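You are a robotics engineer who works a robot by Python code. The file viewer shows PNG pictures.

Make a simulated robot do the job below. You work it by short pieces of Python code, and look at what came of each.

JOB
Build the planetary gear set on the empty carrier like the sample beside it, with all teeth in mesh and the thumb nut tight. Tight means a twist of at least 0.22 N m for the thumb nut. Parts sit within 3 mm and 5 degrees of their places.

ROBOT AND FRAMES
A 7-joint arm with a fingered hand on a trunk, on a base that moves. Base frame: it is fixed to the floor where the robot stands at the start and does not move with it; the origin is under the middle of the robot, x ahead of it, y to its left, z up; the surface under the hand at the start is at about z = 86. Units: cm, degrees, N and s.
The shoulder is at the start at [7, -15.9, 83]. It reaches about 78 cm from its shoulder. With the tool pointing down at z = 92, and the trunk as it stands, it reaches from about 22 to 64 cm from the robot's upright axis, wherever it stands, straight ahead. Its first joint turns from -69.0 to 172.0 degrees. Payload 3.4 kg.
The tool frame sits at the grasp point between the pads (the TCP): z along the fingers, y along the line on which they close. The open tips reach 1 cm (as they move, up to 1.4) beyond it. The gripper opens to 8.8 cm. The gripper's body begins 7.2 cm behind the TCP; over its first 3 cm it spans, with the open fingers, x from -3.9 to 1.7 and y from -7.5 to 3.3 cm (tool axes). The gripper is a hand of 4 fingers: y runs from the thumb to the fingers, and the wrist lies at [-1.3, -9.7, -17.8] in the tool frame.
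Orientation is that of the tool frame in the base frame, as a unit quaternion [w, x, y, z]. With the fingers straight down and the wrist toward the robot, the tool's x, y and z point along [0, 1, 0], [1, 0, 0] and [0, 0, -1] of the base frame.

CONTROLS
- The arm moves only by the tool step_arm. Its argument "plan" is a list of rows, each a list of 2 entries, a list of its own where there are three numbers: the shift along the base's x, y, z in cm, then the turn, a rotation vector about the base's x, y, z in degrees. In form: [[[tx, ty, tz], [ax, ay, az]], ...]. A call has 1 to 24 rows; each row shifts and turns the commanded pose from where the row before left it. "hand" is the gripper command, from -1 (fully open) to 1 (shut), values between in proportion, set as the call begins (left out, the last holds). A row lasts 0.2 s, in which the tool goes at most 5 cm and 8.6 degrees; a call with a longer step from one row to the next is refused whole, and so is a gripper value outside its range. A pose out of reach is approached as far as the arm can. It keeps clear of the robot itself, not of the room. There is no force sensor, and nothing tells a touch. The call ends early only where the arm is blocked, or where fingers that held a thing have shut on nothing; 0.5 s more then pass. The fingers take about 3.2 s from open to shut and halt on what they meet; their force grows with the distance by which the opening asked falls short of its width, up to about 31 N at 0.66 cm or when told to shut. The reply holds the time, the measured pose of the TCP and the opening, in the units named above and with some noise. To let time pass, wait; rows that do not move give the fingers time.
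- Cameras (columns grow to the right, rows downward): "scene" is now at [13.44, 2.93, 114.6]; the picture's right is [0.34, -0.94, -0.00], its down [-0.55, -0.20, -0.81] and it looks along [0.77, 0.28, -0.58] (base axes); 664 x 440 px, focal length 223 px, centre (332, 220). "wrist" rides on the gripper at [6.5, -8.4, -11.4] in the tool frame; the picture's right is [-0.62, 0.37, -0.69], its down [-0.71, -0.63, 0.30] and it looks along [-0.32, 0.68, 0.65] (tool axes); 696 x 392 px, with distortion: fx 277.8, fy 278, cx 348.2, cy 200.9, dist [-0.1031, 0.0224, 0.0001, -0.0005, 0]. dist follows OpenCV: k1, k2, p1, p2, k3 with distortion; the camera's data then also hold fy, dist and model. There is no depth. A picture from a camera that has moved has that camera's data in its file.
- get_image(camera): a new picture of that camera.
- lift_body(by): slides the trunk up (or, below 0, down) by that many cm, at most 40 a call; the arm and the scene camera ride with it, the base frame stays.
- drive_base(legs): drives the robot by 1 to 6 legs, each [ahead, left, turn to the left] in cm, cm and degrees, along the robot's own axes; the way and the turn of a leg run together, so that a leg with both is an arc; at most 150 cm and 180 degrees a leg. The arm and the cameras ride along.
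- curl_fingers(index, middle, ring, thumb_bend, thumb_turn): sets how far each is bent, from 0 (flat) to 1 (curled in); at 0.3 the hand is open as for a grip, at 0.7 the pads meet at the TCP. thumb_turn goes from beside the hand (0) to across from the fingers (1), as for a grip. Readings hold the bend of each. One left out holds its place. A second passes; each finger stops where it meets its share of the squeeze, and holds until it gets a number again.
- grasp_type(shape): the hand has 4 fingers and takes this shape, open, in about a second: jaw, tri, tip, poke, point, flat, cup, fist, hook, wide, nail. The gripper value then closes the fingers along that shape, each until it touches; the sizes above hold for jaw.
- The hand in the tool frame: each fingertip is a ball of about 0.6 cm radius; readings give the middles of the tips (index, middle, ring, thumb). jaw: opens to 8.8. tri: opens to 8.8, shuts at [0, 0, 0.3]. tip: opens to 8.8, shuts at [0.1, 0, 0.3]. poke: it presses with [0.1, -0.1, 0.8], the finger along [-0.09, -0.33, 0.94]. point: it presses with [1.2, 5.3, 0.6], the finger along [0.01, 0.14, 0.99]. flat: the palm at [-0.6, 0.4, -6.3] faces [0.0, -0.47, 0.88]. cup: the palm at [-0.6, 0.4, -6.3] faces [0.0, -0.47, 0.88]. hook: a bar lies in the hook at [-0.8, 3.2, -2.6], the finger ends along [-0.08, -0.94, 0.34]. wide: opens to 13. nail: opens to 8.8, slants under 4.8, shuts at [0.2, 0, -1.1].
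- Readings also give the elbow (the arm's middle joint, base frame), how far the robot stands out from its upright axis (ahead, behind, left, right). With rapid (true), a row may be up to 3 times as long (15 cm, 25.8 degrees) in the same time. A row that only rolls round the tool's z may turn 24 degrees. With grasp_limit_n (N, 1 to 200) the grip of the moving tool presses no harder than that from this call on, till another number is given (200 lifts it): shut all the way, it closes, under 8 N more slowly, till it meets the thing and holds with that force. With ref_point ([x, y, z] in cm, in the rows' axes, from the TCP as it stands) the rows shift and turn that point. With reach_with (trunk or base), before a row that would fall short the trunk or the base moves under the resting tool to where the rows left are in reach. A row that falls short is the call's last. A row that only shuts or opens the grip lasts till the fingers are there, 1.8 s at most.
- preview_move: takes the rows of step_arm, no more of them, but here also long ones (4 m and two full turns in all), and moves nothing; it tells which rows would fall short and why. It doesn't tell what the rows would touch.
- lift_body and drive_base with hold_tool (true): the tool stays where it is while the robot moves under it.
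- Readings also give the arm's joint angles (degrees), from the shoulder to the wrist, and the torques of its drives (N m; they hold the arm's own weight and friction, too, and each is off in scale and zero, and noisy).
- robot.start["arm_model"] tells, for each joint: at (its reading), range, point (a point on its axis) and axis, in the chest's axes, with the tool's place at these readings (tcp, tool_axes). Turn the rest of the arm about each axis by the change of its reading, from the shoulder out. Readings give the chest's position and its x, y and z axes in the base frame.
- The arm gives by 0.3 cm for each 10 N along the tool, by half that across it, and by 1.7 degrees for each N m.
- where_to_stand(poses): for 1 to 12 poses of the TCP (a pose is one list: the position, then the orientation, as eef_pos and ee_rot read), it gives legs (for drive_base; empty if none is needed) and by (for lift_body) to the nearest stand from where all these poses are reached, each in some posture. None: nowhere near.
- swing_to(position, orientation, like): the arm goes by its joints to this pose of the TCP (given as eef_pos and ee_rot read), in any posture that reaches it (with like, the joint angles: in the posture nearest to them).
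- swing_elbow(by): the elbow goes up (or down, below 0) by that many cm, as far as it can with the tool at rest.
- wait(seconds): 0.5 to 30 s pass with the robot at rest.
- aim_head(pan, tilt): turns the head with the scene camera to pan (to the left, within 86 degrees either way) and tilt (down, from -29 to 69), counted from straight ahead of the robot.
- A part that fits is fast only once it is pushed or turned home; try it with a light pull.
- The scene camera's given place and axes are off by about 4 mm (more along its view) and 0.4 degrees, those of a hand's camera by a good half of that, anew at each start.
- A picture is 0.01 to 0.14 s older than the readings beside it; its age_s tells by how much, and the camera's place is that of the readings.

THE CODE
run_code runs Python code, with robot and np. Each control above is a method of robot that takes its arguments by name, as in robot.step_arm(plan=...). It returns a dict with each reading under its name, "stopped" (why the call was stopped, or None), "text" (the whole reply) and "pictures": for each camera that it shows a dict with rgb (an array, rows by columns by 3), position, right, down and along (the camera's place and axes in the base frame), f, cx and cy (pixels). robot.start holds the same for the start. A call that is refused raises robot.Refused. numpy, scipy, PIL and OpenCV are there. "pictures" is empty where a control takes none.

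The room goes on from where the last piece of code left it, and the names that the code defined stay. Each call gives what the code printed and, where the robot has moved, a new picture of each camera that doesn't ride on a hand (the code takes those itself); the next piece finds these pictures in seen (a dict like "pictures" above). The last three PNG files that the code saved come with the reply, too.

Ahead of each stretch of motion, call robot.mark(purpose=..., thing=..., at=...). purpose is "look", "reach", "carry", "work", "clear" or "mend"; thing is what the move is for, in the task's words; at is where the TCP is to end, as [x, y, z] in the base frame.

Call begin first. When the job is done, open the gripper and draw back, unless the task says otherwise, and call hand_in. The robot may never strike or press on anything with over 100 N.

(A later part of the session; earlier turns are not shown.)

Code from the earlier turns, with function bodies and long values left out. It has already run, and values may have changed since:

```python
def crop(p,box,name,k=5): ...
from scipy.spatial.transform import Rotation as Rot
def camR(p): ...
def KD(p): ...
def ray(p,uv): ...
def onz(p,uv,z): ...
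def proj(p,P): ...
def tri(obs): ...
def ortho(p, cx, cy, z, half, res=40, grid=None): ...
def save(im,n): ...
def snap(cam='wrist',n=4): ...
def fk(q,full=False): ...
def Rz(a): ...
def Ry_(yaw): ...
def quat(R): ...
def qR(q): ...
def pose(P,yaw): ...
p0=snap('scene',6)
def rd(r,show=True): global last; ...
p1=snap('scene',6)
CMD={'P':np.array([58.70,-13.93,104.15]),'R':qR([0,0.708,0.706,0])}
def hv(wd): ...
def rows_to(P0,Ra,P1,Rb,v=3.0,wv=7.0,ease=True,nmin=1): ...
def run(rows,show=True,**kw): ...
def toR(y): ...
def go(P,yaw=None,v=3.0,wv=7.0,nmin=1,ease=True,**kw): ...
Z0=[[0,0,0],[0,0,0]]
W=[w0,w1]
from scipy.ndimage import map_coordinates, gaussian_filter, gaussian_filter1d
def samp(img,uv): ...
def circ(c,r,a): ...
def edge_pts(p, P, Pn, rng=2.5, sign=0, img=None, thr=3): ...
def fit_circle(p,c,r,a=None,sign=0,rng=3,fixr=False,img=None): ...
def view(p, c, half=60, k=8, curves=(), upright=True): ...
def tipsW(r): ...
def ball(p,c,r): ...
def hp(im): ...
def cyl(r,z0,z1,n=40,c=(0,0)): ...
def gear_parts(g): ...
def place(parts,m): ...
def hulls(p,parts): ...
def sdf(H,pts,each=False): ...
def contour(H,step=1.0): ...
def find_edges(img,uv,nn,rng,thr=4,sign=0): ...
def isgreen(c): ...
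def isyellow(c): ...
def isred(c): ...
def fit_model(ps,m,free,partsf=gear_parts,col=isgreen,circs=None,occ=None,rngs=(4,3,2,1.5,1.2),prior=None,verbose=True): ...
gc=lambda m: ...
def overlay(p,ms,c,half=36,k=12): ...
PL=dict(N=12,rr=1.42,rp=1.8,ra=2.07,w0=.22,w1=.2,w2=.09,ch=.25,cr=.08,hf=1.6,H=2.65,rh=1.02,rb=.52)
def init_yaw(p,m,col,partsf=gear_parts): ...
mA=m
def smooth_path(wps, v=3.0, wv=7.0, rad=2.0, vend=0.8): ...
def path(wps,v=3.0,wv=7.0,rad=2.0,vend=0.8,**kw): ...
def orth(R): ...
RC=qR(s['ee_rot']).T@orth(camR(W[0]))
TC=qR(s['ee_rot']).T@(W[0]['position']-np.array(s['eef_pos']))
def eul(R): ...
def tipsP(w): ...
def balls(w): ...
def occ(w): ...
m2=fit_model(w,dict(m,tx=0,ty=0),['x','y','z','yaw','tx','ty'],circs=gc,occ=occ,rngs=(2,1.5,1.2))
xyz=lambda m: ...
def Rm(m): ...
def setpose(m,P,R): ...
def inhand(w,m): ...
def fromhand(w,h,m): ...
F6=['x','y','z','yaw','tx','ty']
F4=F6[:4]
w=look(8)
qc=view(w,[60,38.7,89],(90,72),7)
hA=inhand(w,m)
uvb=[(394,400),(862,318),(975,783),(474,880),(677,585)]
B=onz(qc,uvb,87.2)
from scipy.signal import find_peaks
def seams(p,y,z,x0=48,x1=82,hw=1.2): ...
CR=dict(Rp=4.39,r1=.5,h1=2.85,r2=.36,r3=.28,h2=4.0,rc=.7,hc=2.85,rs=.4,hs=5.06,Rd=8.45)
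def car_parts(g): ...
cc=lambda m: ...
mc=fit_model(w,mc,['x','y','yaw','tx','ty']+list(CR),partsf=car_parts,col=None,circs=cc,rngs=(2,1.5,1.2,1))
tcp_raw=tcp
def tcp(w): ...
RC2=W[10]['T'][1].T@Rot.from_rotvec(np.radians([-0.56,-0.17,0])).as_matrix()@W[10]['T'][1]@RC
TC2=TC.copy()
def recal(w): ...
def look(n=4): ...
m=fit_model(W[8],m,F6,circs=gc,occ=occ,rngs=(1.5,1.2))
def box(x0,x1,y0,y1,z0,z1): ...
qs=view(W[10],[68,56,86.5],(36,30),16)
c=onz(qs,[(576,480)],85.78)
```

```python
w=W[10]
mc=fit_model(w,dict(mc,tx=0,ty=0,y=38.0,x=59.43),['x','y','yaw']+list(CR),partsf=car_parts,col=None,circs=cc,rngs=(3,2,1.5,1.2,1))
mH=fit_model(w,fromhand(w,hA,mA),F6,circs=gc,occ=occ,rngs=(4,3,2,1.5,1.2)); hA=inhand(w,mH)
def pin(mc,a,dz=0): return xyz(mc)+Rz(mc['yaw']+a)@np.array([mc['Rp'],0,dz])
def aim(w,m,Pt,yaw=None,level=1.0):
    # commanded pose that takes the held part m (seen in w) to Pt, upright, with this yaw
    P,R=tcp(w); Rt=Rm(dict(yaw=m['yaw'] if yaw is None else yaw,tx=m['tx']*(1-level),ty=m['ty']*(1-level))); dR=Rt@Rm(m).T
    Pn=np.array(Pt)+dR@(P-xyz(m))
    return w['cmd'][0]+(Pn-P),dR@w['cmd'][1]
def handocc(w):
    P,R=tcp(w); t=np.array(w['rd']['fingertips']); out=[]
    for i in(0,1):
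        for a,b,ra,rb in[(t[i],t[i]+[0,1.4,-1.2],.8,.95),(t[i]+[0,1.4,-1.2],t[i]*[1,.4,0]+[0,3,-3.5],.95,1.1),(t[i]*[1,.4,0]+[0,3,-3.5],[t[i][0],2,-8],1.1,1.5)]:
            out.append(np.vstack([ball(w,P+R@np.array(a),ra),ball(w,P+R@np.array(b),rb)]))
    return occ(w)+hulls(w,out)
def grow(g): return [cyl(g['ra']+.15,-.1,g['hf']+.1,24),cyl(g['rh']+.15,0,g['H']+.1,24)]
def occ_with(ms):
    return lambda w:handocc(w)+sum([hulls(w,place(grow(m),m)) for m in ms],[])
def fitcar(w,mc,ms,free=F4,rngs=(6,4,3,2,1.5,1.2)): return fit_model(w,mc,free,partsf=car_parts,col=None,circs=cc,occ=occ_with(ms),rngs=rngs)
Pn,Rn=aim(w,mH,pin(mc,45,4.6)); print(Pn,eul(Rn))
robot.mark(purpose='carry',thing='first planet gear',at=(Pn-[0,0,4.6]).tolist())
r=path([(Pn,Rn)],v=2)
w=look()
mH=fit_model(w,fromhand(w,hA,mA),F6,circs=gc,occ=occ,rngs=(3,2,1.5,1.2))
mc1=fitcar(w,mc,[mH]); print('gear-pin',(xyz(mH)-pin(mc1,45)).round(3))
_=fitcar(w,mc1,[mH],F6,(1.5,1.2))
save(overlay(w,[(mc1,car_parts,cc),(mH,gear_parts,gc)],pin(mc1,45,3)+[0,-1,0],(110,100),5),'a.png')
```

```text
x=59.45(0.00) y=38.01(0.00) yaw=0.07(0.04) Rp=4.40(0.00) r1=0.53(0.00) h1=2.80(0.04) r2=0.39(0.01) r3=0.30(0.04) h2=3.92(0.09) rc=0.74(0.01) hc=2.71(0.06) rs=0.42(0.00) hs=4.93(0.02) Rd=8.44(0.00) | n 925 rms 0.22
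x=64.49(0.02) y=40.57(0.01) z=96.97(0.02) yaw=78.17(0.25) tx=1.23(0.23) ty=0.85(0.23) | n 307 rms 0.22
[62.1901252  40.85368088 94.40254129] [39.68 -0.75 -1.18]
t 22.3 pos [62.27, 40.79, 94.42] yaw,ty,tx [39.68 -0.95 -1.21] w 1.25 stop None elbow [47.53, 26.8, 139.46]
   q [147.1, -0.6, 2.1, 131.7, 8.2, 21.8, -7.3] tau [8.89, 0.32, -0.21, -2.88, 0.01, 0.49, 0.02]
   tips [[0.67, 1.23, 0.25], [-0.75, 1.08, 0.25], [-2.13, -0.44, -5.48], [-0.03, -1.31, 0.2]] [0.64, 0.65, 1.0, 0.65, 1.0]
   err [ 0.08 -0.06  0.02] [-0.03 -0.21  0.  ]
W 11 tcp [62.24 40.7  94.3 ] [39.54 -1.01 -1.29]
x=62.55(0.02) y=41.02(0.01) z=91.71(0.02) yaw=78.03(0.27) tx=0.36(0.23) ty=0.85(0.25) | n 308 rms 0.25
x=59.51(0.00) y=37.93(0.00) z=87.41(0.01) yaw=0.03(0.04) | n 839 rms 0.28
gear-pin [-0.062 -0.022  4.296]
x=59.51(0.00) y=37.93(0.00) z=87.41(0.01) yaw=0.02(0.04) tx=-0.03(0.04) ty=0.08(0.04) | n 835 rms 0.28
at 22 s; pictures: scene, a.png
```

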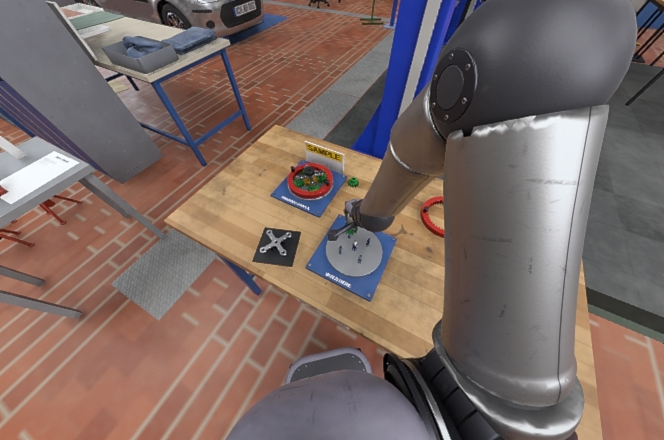

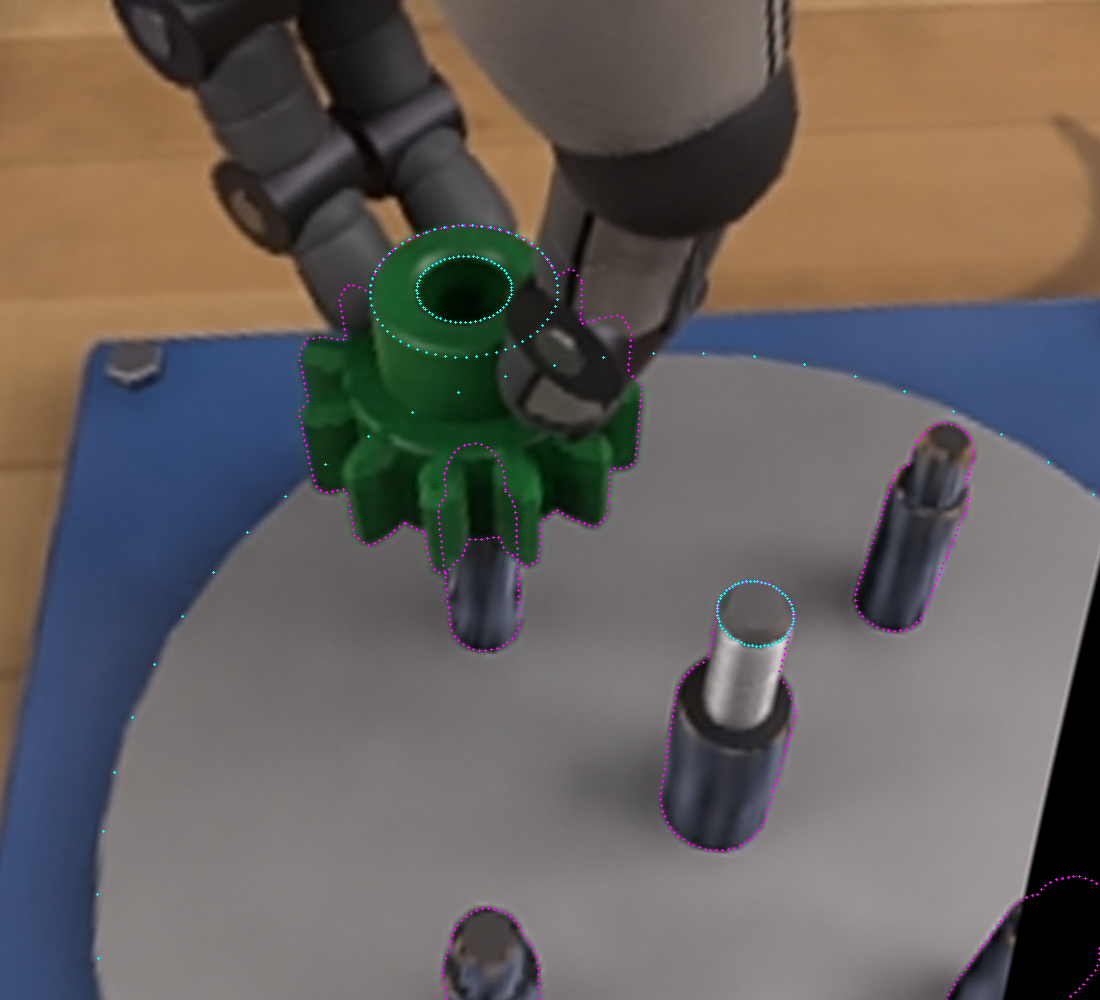

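```python
hA=inhand(w,mH)
def check(h,m0,mc,a,others=(),pic=True,col=isgreen,name='a.png'):
    w=look()
    m=fit_model(w,fromhand(w,h,m0),F6,col=col,circs=gc,occ=occ,rngs=(4,3,2,1.5,1.2))
    c=fitcar(w,mc,[m]+list(others)); t=xyz(c) if a is None else pin(c,a)
    print('gear-pin',(xyz(m)-t).round(3),'slip',(inhand(w,m)[0]-h[0]).round(2))
    if pic: save(overlay(w,[(c,car_parts,cc),(m,gear_parts,gc)],xyz(m)+[0,0,.5],(110,90),5),name)
    return w,m,c
P=CMD['P']+[0.06,0.02,0]
r=path([(P-[0,0,.3],None),(P-[0,0,2.1],None)],v=0.5,vend=.3,rad=.2)
w,mH,mc1=check(hA,mA,mc1,45)
```

```text
t 23.9 pos [62.16, 40.85, 92.38] yaw,ty,tx [39.68 -0.8  -1.26] w 1.21 stop None elbow [49.4, 27.94, 138.29]
   q [142.6, -0.4, 2.3, 130.6, 7.9, 25.0, -7.1] tau [9.36, 0.46, -0.84, -4.09, 0.01, 1.08, 0.0]
   tips [[0.73, 1.31, 0.3], [-0.75, 1.08, 0.25], [-2.13, -0.44, -5.48], [-0.19, -1.32, 0.27]] [0.65, 0.66, 1.0, 0.65, 1.0]
   err [-0.09 -0.02  0.08] [-0.08 -0.05  0.  ]
W 12 tcp [62.12 40.78 92.33] [39.62 -0.79 -1.25]
x=62.25(0.02) y=41.11(0.01) z=89.74(0.02) yaw=79.97(0.24) tx=2.02(0.21) ty=3.42(0.23) | n 309 rms 0.25
x=59.54(0.00) y=37.99(0.00) z=87.53(0.00) yaw=0.05(0.04) | n 835 rms 0.29
gear-pin [-0.397  0.019  2.21 ] slip [ 0.13 -0.12 -0.01]
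at 24 s; pictures: scene, a.png
```

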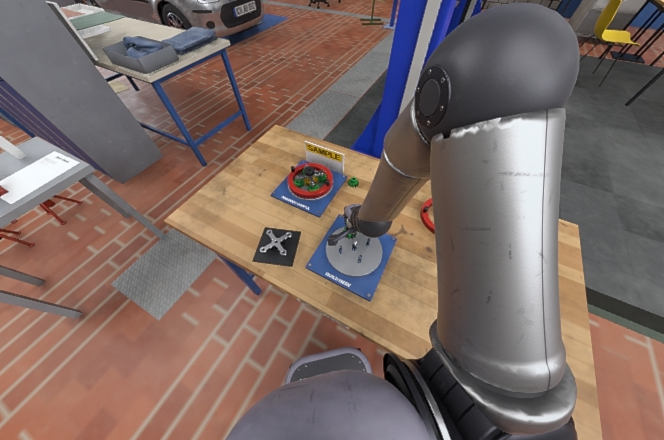

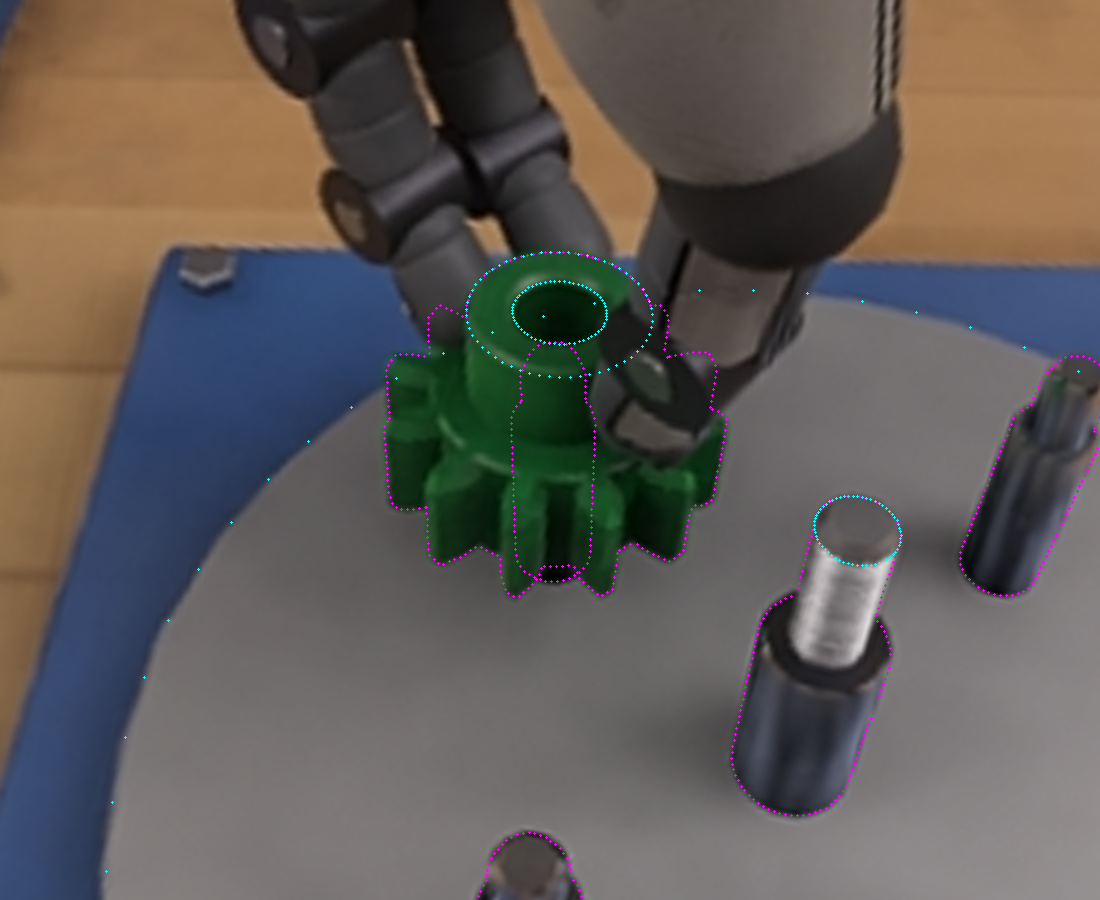

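```python
def rescale(m,w,k,keys):
    m=dict(m); P=w['position']+(xyz(m)-w['position'])*k; m.update(x=P[0],y=P[1],z=P[2])
    for q in keys: m[q]*=k
    return m
mc1=rescale(mc1,w,0.965,list(CR)); print(xyz(mc1),mc1['Rp'])
P=CMD['P']+[-0.3,0.0,0]
r=path([(P-[0,0,.15],None),(P-[0,0,1.45],None)],v=0.5,vend=.3,rad=.2)
w,mH,mc1=check(hA,mA,mc1,45)
```

```text
[59.25665612 38.08008553 88.09470831] 4.241906716105683
t 25.1 pos [62.12, 40.82, 90.89] yaw,ty,tx [39.68 -0.95 -1.21] w 1.21 stop None elbow [49.8, 28.33, 137.02]
   q [139.4, -0.6, 2.6, 129.9, 7.9, 27.6, -6.8] tau [9.83, 0.73, -0.46, -3.45, -0.15, 0.94, 0.06]
   tips [[0.73, 1.31, 0.3], [-0.75, 0.97, 0.38], [-2.13, -0.44, -5.48], [-0.19, -1.32, 0.27]] [0.65, 0.66, 1.0, 0.65, 1.0]
   err [ 0.17 -0.05  0.04] [-0.03 -0.21  0.  ]
W 13 tcp [61.9  40.83 90.83] [39.59 -0.94 -1.22]
x=62.18(0.02) y=41.10(0.01) z=88.20(0.02) yaw=78.89(0.25) tx=0.05(0.22) ty=0.97(0.23) | n 281 rms 0.25
x=59.13(0.00) y=38.06(0.00) z=88.04(0.01) yaw=0.01(0.04) | n 756 rms 0.28
gear-pin [0.047 0.04  0.161] slip [-0.02 -0.06  0.03]
at 25 s; pictures: scene, a.png
```

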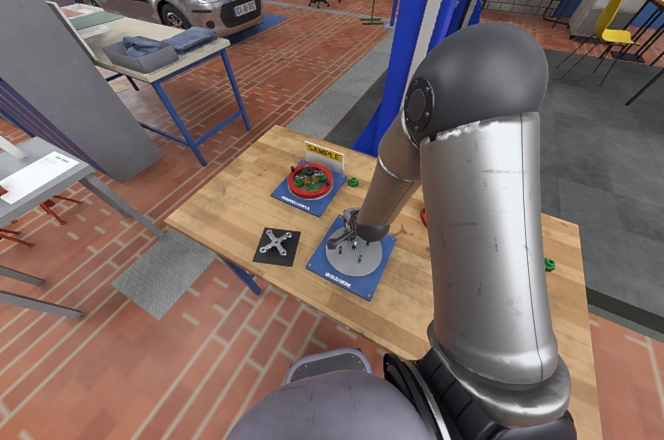

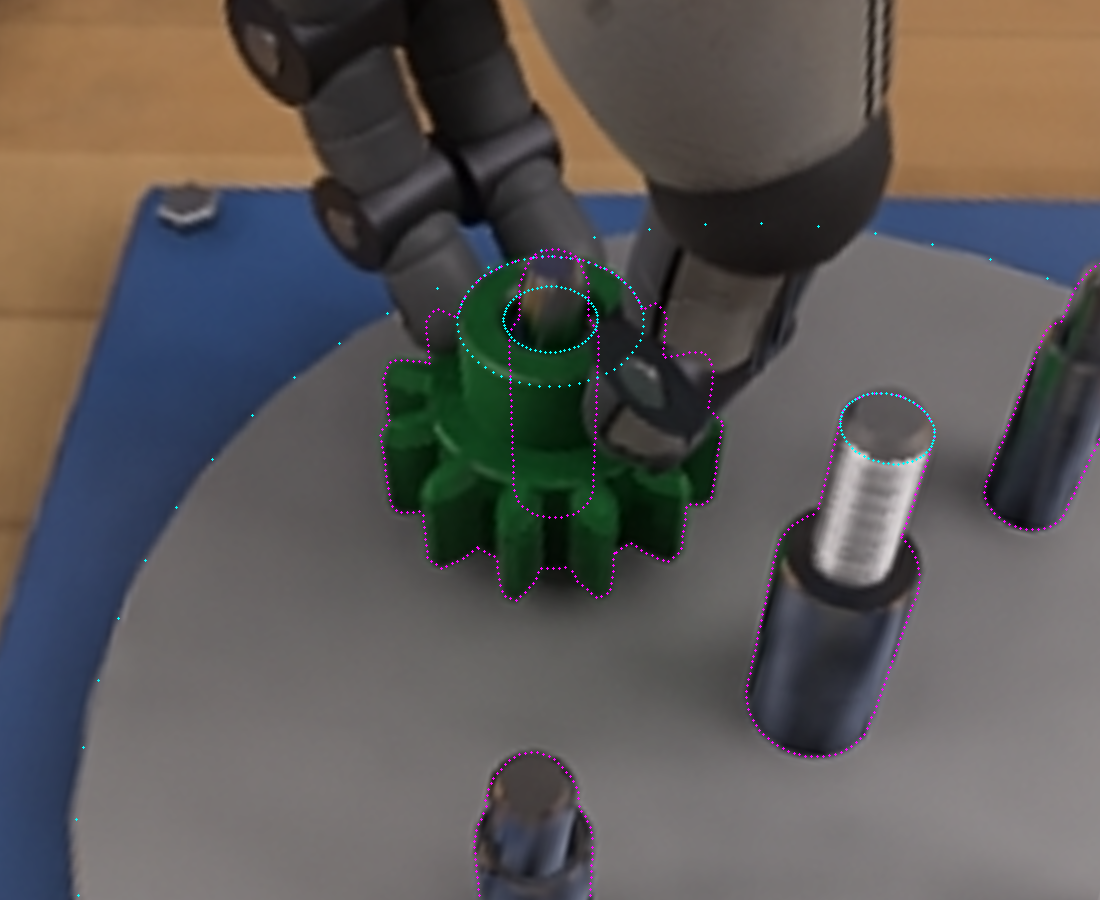

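```python
r=go(CMD['P']-[0,0,.18],show=False)
robot.mark(purpose='clear',thing='first planet gear',at=(CMD['P']+[0,0,4]).tolist())
r=run([Z0],hand=hv(3.8))
w,m,mc1=check(hA,mA,mc1,45)
m=fit_model(w,dict(m,tx=0,ty=0),F4,circs=lambda m:[(m['rh'],m['H'])],occ=occ,rngs=(2,1.5,1.2)); print(xyz(m)-pin(mc1,45))
mc2=fitcar(w,mc1,[m],F4+[k for k in CR if k!='Rp'],(2,1.5,1.2)); print(xyz(m)-pin(mc2,45))
_=fitcar(w,mc2,[m],F6,(1.5,1.2))
p3=snap('scene',6); save(ortho(p3,68,35,87,(30,58),11,5),'b.png')
crop(w,(0,0,696,392),'w.png',2)
```

```text
t 27.4 pos [62.13, 40.87, 90.63] yaw,ty,tx [39.68 -0.95 -1.21] w 3.72 stop None elbow [50.04, 28.5, 137.07]
   q [138.9, -0.5, 2.6, 129.7, 7.8, 27.9, -6.8] tau [8.64, 0.12, -0.45, -1.65, -0.06, -0.03, 0.04]
   tips [[0.67, 2.51, 0.25], [-0.82, 2.49, 0.29], [-2.13, -0.61, -4.62], [0.0, -2.41, 0.15]] [0.53, 0.53, 0.95, 0.52, 1.0]
   err [ 0.18 -0.   -0.04] [-0.03 -0.21  0.  ]
W 14 tcp [62.03 40.98 90.57] [39.55 -1.01 -1.27]
x=62.20(0.02) y=41.14(0.01) z=87.98(0.02) yaw=79.64(0.16) tx=-0.16(0.16) ty=-0.09(0.19) | n 325 rms 0.23
x=59.16(0.00) y=38.12(0.00) z=88.05(0.00) yaw=-0.01(0.04) | n 735 rms 0.28
gear-pin [ 0.043  0.023 -0.069] slip [-0.02 -0.21 -0.  ]
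x=62.20(0.02) y=41.15(0.00) z=87.98(0.02) yaw=79.70(0.14) | n 292 rms 0.22
[ 0.04271252  0.02774313 -0.0704564 ]
Traceback (most recent call last):
  File "code19", line 20, in fitcar
    def fitcar(w,mc,ms,free=F4,rngs=(6,4,3,2,1.5,1.2)): return fit_model(w,mc,free,partsf=car_parts,col=None,circs=cc,occ=occ_with(ms),rngs=rngs)
                                                               ~~~~~~~~~^^^^^^^^^^^^^^^^^^^^^^^^^^^^^^^^^^^^^^^^^^^^^^^^^^^^^^^^^^^^^^^^^^^^^^^^^
  File "code9", line 74, in fit_model
    sol=least_squares(f,x0,jac=jac,x_scale=sc,max_nfev=12); m.update(zip(free,map(float,sol.x)))
  File "code9", line 66, in f
    for (r_,z_),e2 in zip(circs(mm) if circs else [],ec): res.append(sdf(hulls(p,place([cyl(r_,z_,z_,60)[:60]],mm)),e2))
                                                                     ~~~^^^^^^^^^^^^^^^^^^^^^^^^^^^^^^^^^^^^^^^^^^^^^^^
  File "code9", line 25, in sdf
    D.append(((pts[:,None]-h[k][None])*n[None]).sum(2).max(1))
             ~~~~~~~~~~~~~~~~~~~~~~~~~~~~~~~~~~~~~~~~~~~~~^^^
ValueError: zero-size array to reduction operation maximum which has no identity
at 27 s; pictures: scene, a.png
```

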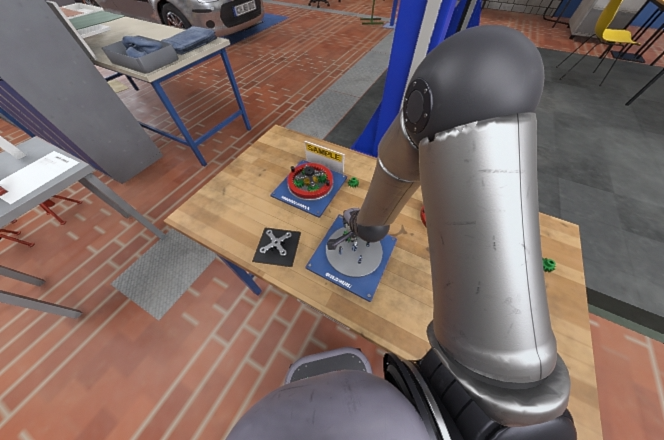

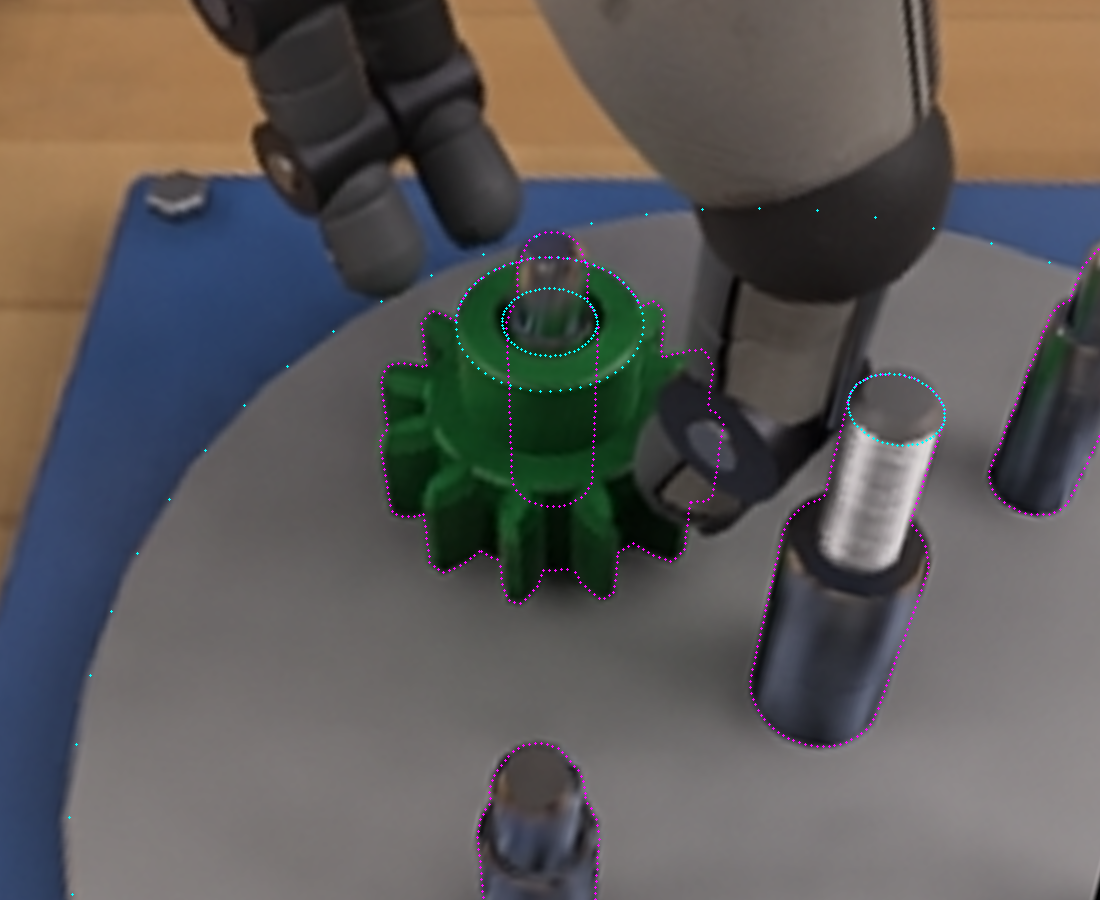

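```python
GK=[k for k in PL if k!='N']
kg=4.2/4.263
PL={k:(v*kg if k!='N' else v) for k,v in PL.items()}
mA=rescale(m,w,kg,GK); PL={k:mA[k] for k in PL}
mc1=rescale(mc1,w,4.2/mc1['Rp'],list(CR))
sh=[k for k in CR if k!='Rp']; fits=[]
for i in(11,14,10):
    mm=fit_model(W[i],mA if i==14 else rescale(fromhand(W[i],hA,mH),W[i],kg,GK),F6,circs=gc,occ=occ,rngs=(3,2,1.5),verbose=False)
    c=fitcar(W[i],mc1,[mm])
    c=fit_model(W[i],c,F4+sh,partsf=car_parts,col=None,circs=cc,occ=occ_with([mm]),rngs=(1.5,1.2),prior={k:.1 for k in sh}); fits.append(c)
CR={k:(fits[0][k]+fits[1][k])/2 for k in CR}
mc=fitcar(w,dict(mc1,**CR),[mA]); mA=fit_model(w,mA,F4,circs=gc,occ=occ,rngs=(2,1.5,1.2)); print('gear-pin',xyz(mA)-pin(mc,45),inhand(w,mA)[0])
CAR=mc
p3=snap('scene',6); save(ortho(p3,68,35,87,(30,58),11,5),'b.png')
print('sun',onz(p1,(307,233),88.5),onz(p0,(300,151),89))
print(robot.preview_move(plan=[[[0,0,4],[0,0,0]],[[19,-1.5,-2],[0,0,-10]],[[0,0,-4],[0,0,0]]])['text'])
```

```text
x=59.15(0.00) y=38.05(0.00) z=88.22(0.00) yaw=0.02(0.04) | n 838 rms 0.28
x=59.16(0.01) y=38.05(0.00) z=88.19(0.01) yaw=0.01(0.04) r1=0.51(0.00) h1=2.65(0.03) r2=0.37(0.01) r3=0.28(0.02) h2=3.78(0.03) rc=0.71(0.00) hc=2.63(0.03) rs=0.40(0.00) hs=4.73(0.01) Rd=8.08(0.01) | n 842 rms 0.27
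x=59.08(0.00) y=38.15(0.00) z=88.19(0.00) yaw=-0.01(0.04) | n 735 rms 0.28
x=59.08(0.01) y=38.15(0.00) z=88.18(0.01) yaw=0.01(0.05) r1=0.51(0.00) h1=2.67(0.03) r2=0.37(0.01) r3=0.29(0.02) h2=3.76(0.03) rc=0.72(0.00) hc=2.66(0.02) rs=0.39(0.01) hs=4.71(0.10) Rd=8.07(0.01) | n 744 rms 0.26
x=59.19(0.00) y=38.09(0.00) z=88.25(0.01) yaw=0.07(0.04) | n 920 rms 0.22
x=59.19(0.00) y=38.09(0.00) z=88.24(0.02) yaw=0.07(0.05) r1=0.50(0.00) h1=2.67(0.04) r2=0.38(0.01) r3=0.29(0.03) h2=3.75(0.06) rc=0.71(0.01) hc=2.59(0.05) rs=0.40(0.00) hs=4.71(0.02) Rd=8.07(0.01) | n 929 rms 0.22
x=59.08(0.00) y=38.15(0.00) z=88.18(0.00) yaw=-0.01(0.04) | n 736 rms 0.27
x=62.04(0.02) y=41.14(0.00) z=88.18(0.02) yaw=79.68(0.14) | n 325 rms 0.24
gear-pin [-0.01376282  0.0283044   0.00165669] [0.19040899 0.11184374 2.39252246]
sun [80.88362114 38.83323297 88.5       ] [82.33578219 39.67759682 89.        ]
every row is in reach
fingertips at the last pose, as now bent (base frame): [[82.8, 41.2, 88.3], [83.5, 39.9, 88.3], [81.4, 37.3, 93.3], [78.9, 38.2, 88.4]]
at 27 s; pictures: scene, b.png
```

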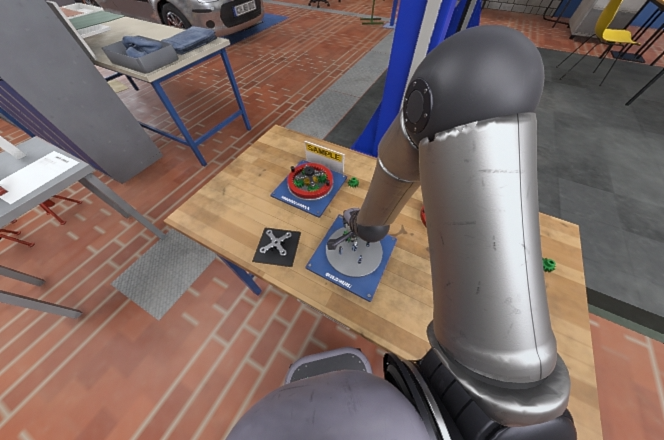

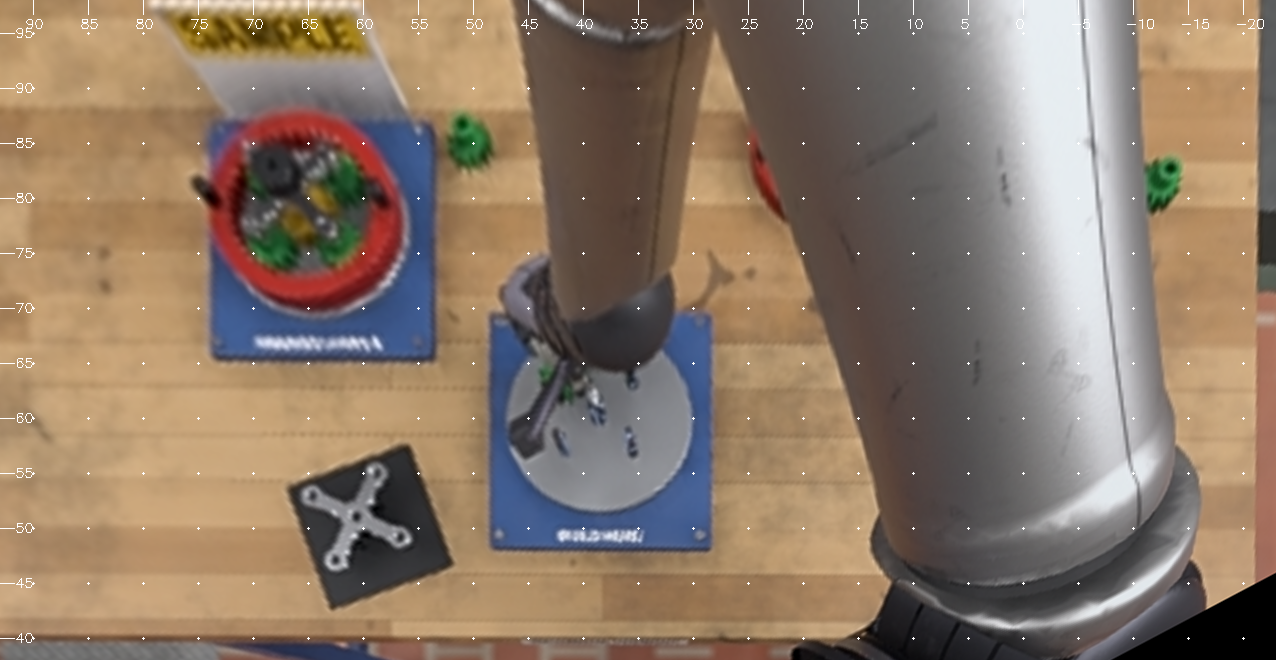

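```python
robot.mark(purpose='reach',thing='sun gear',at=[81.3,39.1,88.6])
r=path([(CMD['P']+[0,0,5],None),([79,39.3,95],32),([81.2,39.1,92.3],32)],v=4,vend=1.0,rad=2.5,hand=hv(4.4))
w=look()
save(view(w,[81.3,39.1,87.5],50,10)['rgb'],'a.png'); save(ortho(w,81.3,39.1,87.8,5,90,1),'b.png'); crop(w,(0,0,696,392),'w.png',2)
```

```text
t 30.0 pos [81.43, 39.07, 92.22] yaw,ty,tx [32.   -0.14 -0.21] w 4.37 stop None elbow [57.2, 23.05, 132.31]
   q [129.1, 17.0, -5.3, 92.4, 0.3, 1.6, -11.7] tau [11.74, -1.63, 0.24, -4.55, -0.16, 0.45, -0.05]
   tips [[0.73, 2.72, 0.25], [-0.78, 2.76, 0.37], [-2.13, -0.61, -4.62], [0.03, -3.03, 0.12]] [0.51, 0.5, 0.95, 0.5, 1.0]
   err [ 0.23 -0.03 -0.08] [-0.21 -0.14  0.  ]
W 15 tcp [81.19 38.94 92.2 ] [32.09 -0.27 -0.24]
at 30 s; pictures: scene, a.png, b.png, w.png
```

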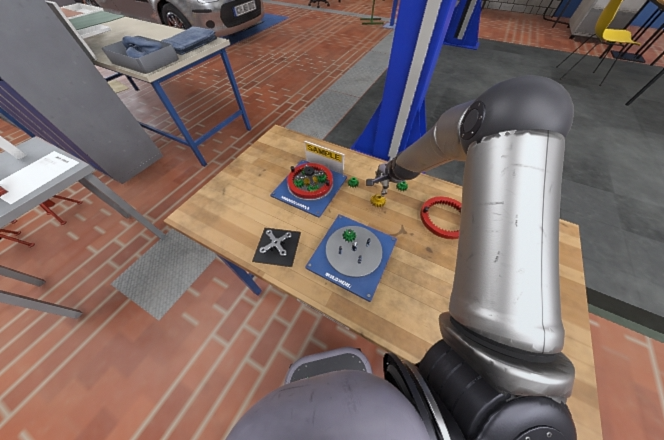

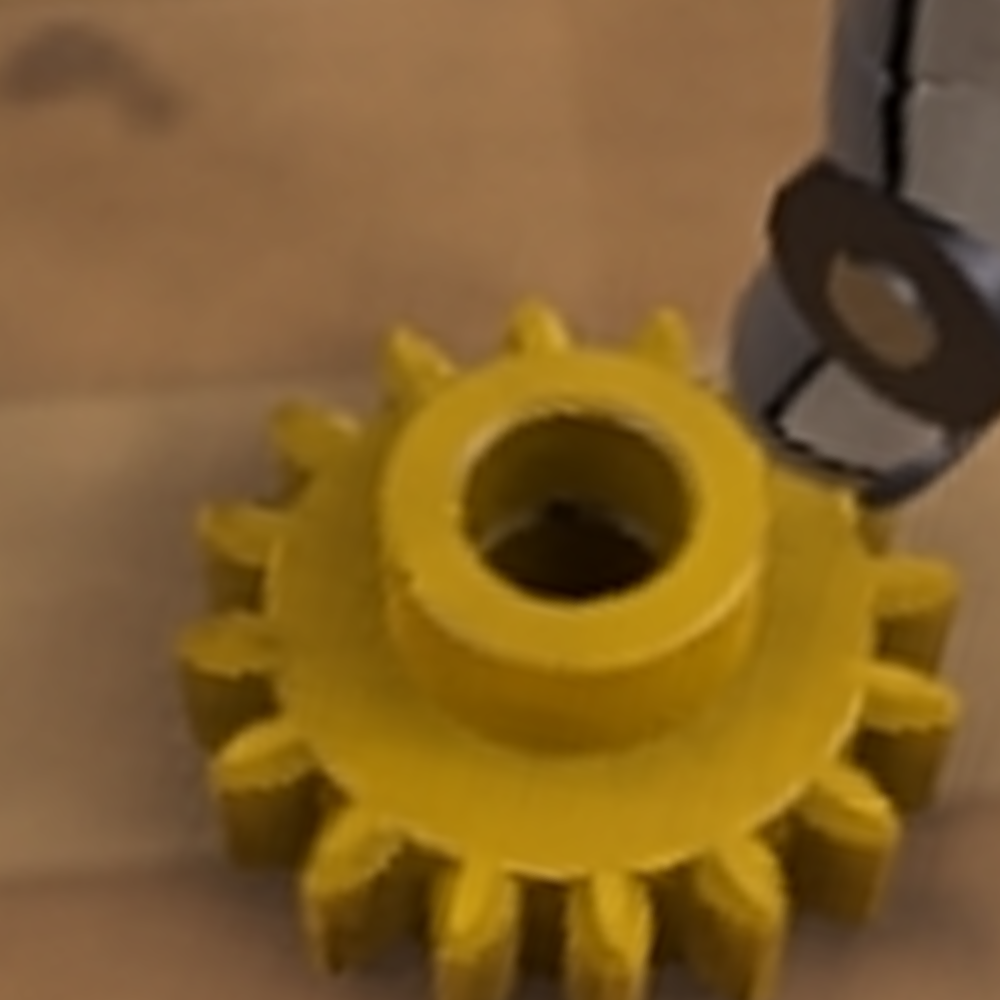

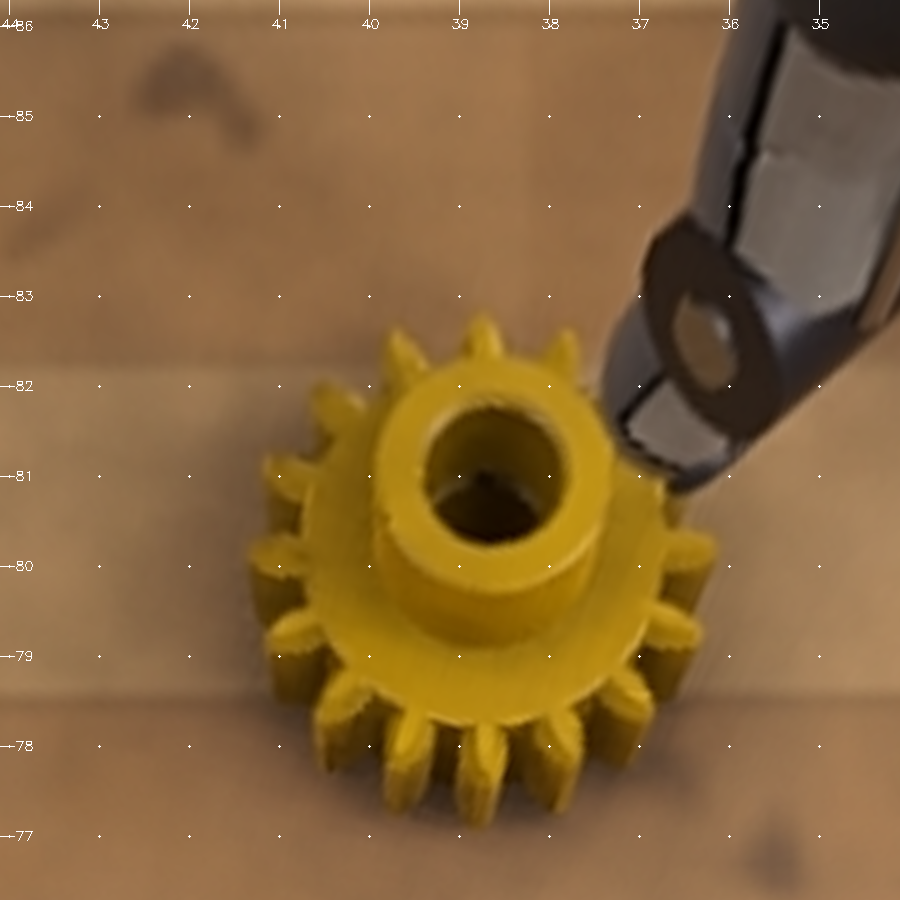

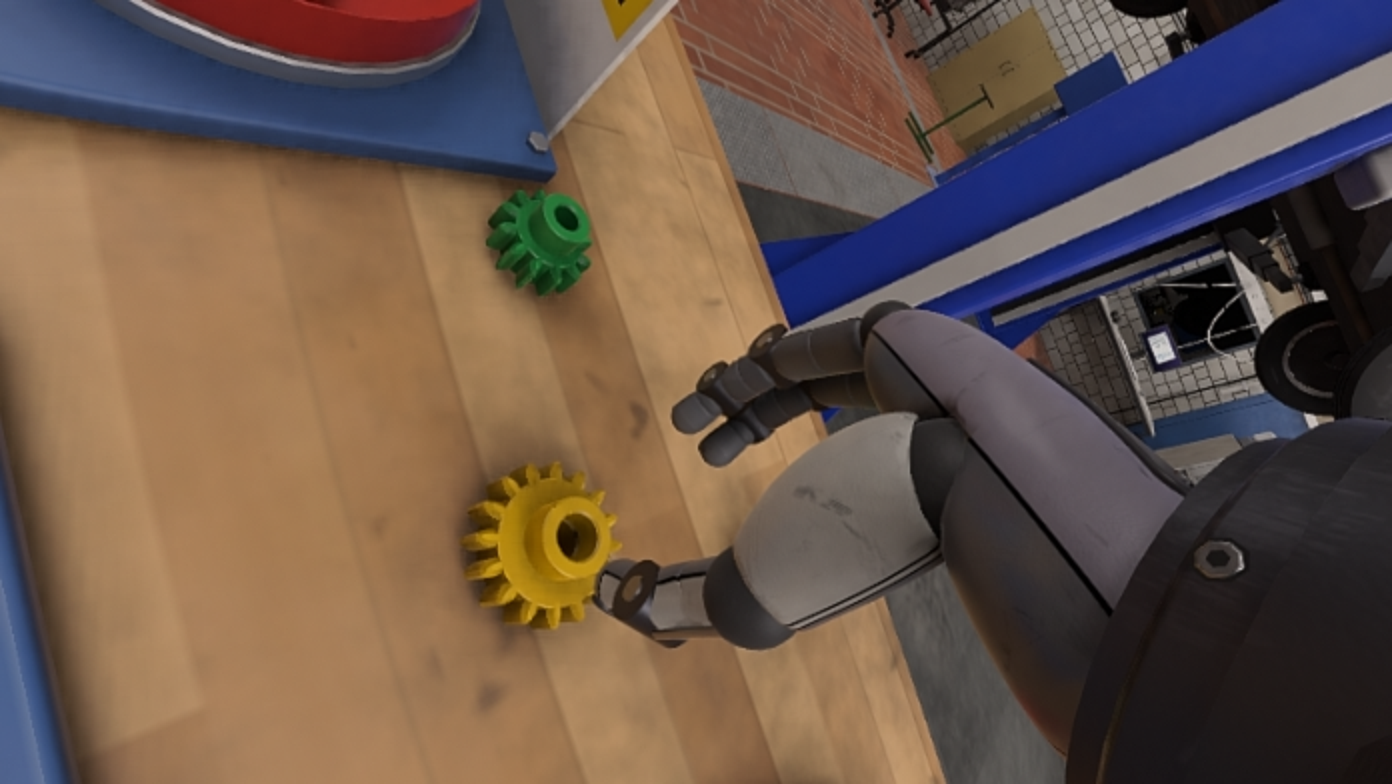

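```python
def find_gear(w,uv,g,col,z=86.2,free=F4):
    c=onz(w,uv,z+g['H']); c,_,_,_=fit_circle(w,c,g['rb'],sign=1,fixr=True)
    m=init_yaw(w,dict(g,x=c[0],y=c[1],z=z,tx=0,ty=0),col)
    return fit_model(w,m,free,col=col,circs=gc,occ=handocc,rngs=(3,2,1.5,1.2))
mD=find_gear(w,(283.5,108.5),PL,isgreen)
def isyellow(c): return (c[...,1]>2.3*c[...,2])&(c[...,1]>0.55*c[...,0])&(c[...,0]>c[...,1])
SU=dict(PL,N=16,rr=PL['rr']+.6,rp=PL['rp']+.6,ra=PL['ra']+.6,rh=1.22,rb=.73)
mS=find_gear(w,(288,267.5),SU,isyellow,mD['z'],F4[:3])
mS=fit_model(w,mS,F4[:3]+['H','hf','ra','rr','w0','w1','w2','rh','rb'],col=isyellow,circs=gc,occ=handocc,prior=dict(w0=.05,w2=.03,hf=.05),rngs=(2,1.5,1.2)); print(PL)
save(overlay(w,[(mS,gear_parts,gc)],xyz(mS)+[0,0,1.3],50,10),'a.png')
```

```text
x=83.94(0.02) y=49.75(0.02) z=86.13(0.03) yaw=23.15(0.22) | n 301 rms 0.21
x=80.28(0.01) y=38.71(0.00) z=86.19(0.02) | n 433 rms 0.24
x=80.88(0.15) y=38.63(0.02) z=85.15(0.27) H=2.86(0.04) hf=1.62(0.03) ra=2.78(0.04) rr=2.16(0.04) w0=0.24(0.04) w1=0.28(0.02) w2=0.12(0.01) rh=1.30(0.02) rb=0.77(0.01) | n 431 rms 0.24
{'N': 12, 'rr': 1.430135929596228, 'rp': 1.7733990147783252, 'ra': 2.025994764513986, 'w0': 0.24598329269272184, 'w1': 0.21842921457308423, 'w2': 0.09020380614072504, 'ch': 0.19841082932576642, 'cr': 0.09554957357144067, 'hf': 1.5981883831250336, 'H': 2.7191397795374614, 'rh': 1.0276569559370476, 'rb': 0.5194397450824786}
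at 30 s; pictures: a.png
```

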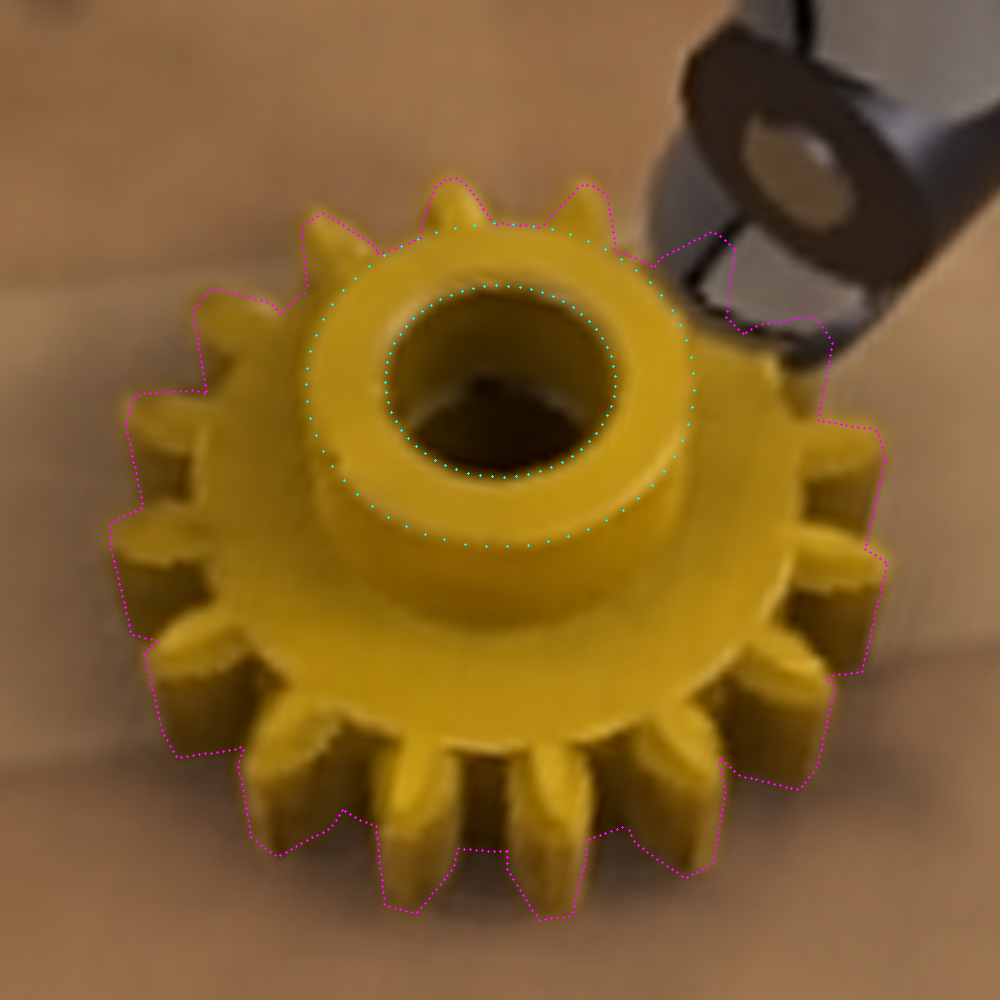

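```python
SU.update(w1=.25,w2=.10)
mS=find_gear(w,(288,267.5),SU,isyellow,86.19)
GP=np.array([0.15,0.28,2.37])
def grasp_cmd(w,m,yaw=None,gp=GP):
    P,R=tcp(w); Rc=w['cmd'][1] if yaw is None else Ry_(yaw); Rn=Rc@w['cmd'][1].T@R
    return w['cmd'][0]+(xyz(m)-Rn@gp-P),Rc
Pn,Rn=grasp_cmd(w,mS); print(Pn)
r=path([(Pn+[0,0,1.8],Rn),(Pn,Rn)],v=1.5,vend=.5,rad=1)
w=look(); mS=fit_model(w,mS,F4,col=isyellow,circs=gc,occ=occ,rngs=(6,4,3,2,1.5,1.2)); h=inhand(w,mS); print('in tool',h[0])
if np.abs(h[0]-GP).max()<0.25:
    r=run([Z0],hand=1,grasp_limit_n=12)
    w=look(); mS=fit_model(w,fromhand(w,(GP,h[1]),mS),F6,col=isyellow,circs=gc,occ=occ,rngs=(5,4,3,2,1.5,1.2)); hS=inhand(w,mS); print('in tool',hS[0])
save(overlay(w,[(mS,gear_parts,gc)],xyz(mS)+[0,0,1.5],64,8),'a.png')
```

```text
x=80.31(0.01) y=38.71(0.00) z=86.15(0.02) yaw=0.45(0.10) | n 435 rms 0.24
[80.1566436  38.59862752 88.61653899]
t 32.2 pos [80.15, 38.57, 88.49] yaw,ty,tx [32.   -0.3  -0.17] w 4.45 stop None elbow [57.92, 23.55, 130.34]
   q [124.5, 18.1, -3.9, 93.9, -0.1, 7.8, -11.8] tau [12.52, -2.7, 0.02, -3.59, -0.08, 0.35, 0.07]
   tips [[0.73, 2.72, 0.25], [-0.78, 2.76, 0.37], [-2.13, -0.61, -4.62], [0.03, -3.03, 0.12]] [0.51, 0.5, 0.95, 0.5, 1.0]
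   err [-0.01 -0.03 -0.13] [-0.17 -0.3   0.  ]
W 16 tcp [80.09 38.49 88.39] [32.03 -0.33 -0.25]
x=80.40(0.01) y=38.68(0.00) z=86.15(0.02) yaw=0.63(0.10) | n 419 rms 0.26
in tool [0.00718544 0.35580261 2.23302561]
t 33.6 pos [80.15, 38.56, 88.56] yaw,ty,tx [32.   -0.3  -0.17] w 3.59 stop None elbow [57.91, 23.6, 130.28]
   q [124.5, 18.1, -3.9, 94.0, -0.1, 7.7, -11.8] tau [11.7, -2.2, 0.28, -3.5, -0.03, 0.32, -0.02]
   tips [[0.84, 2.4, 0.29], [-0.82, 2.62, 0.3], [-2.16, -0.62, -4.94], [-0.01, -2.29, 0.24]] [0.54, 0.51, 0.97, 0.55, 1.0]
   err [-0.01 -0.04 -0.06] [-0.17 -0.3   0.  ]
W 17 tcp [80.02 38.48 88.55] [32.04 -0.42 -0.32]
x=80.24(0.01) y=38.57(0.01) z=86.29(0.02) yaw=1.15(0.14) tx=-0.06(0.16) ty=-0.45(0.15) | n 403 rms 0.24
in tool [-0.01960325  0.23341592  2.26501952]
at 34 s; pictures: scene, a.png
```

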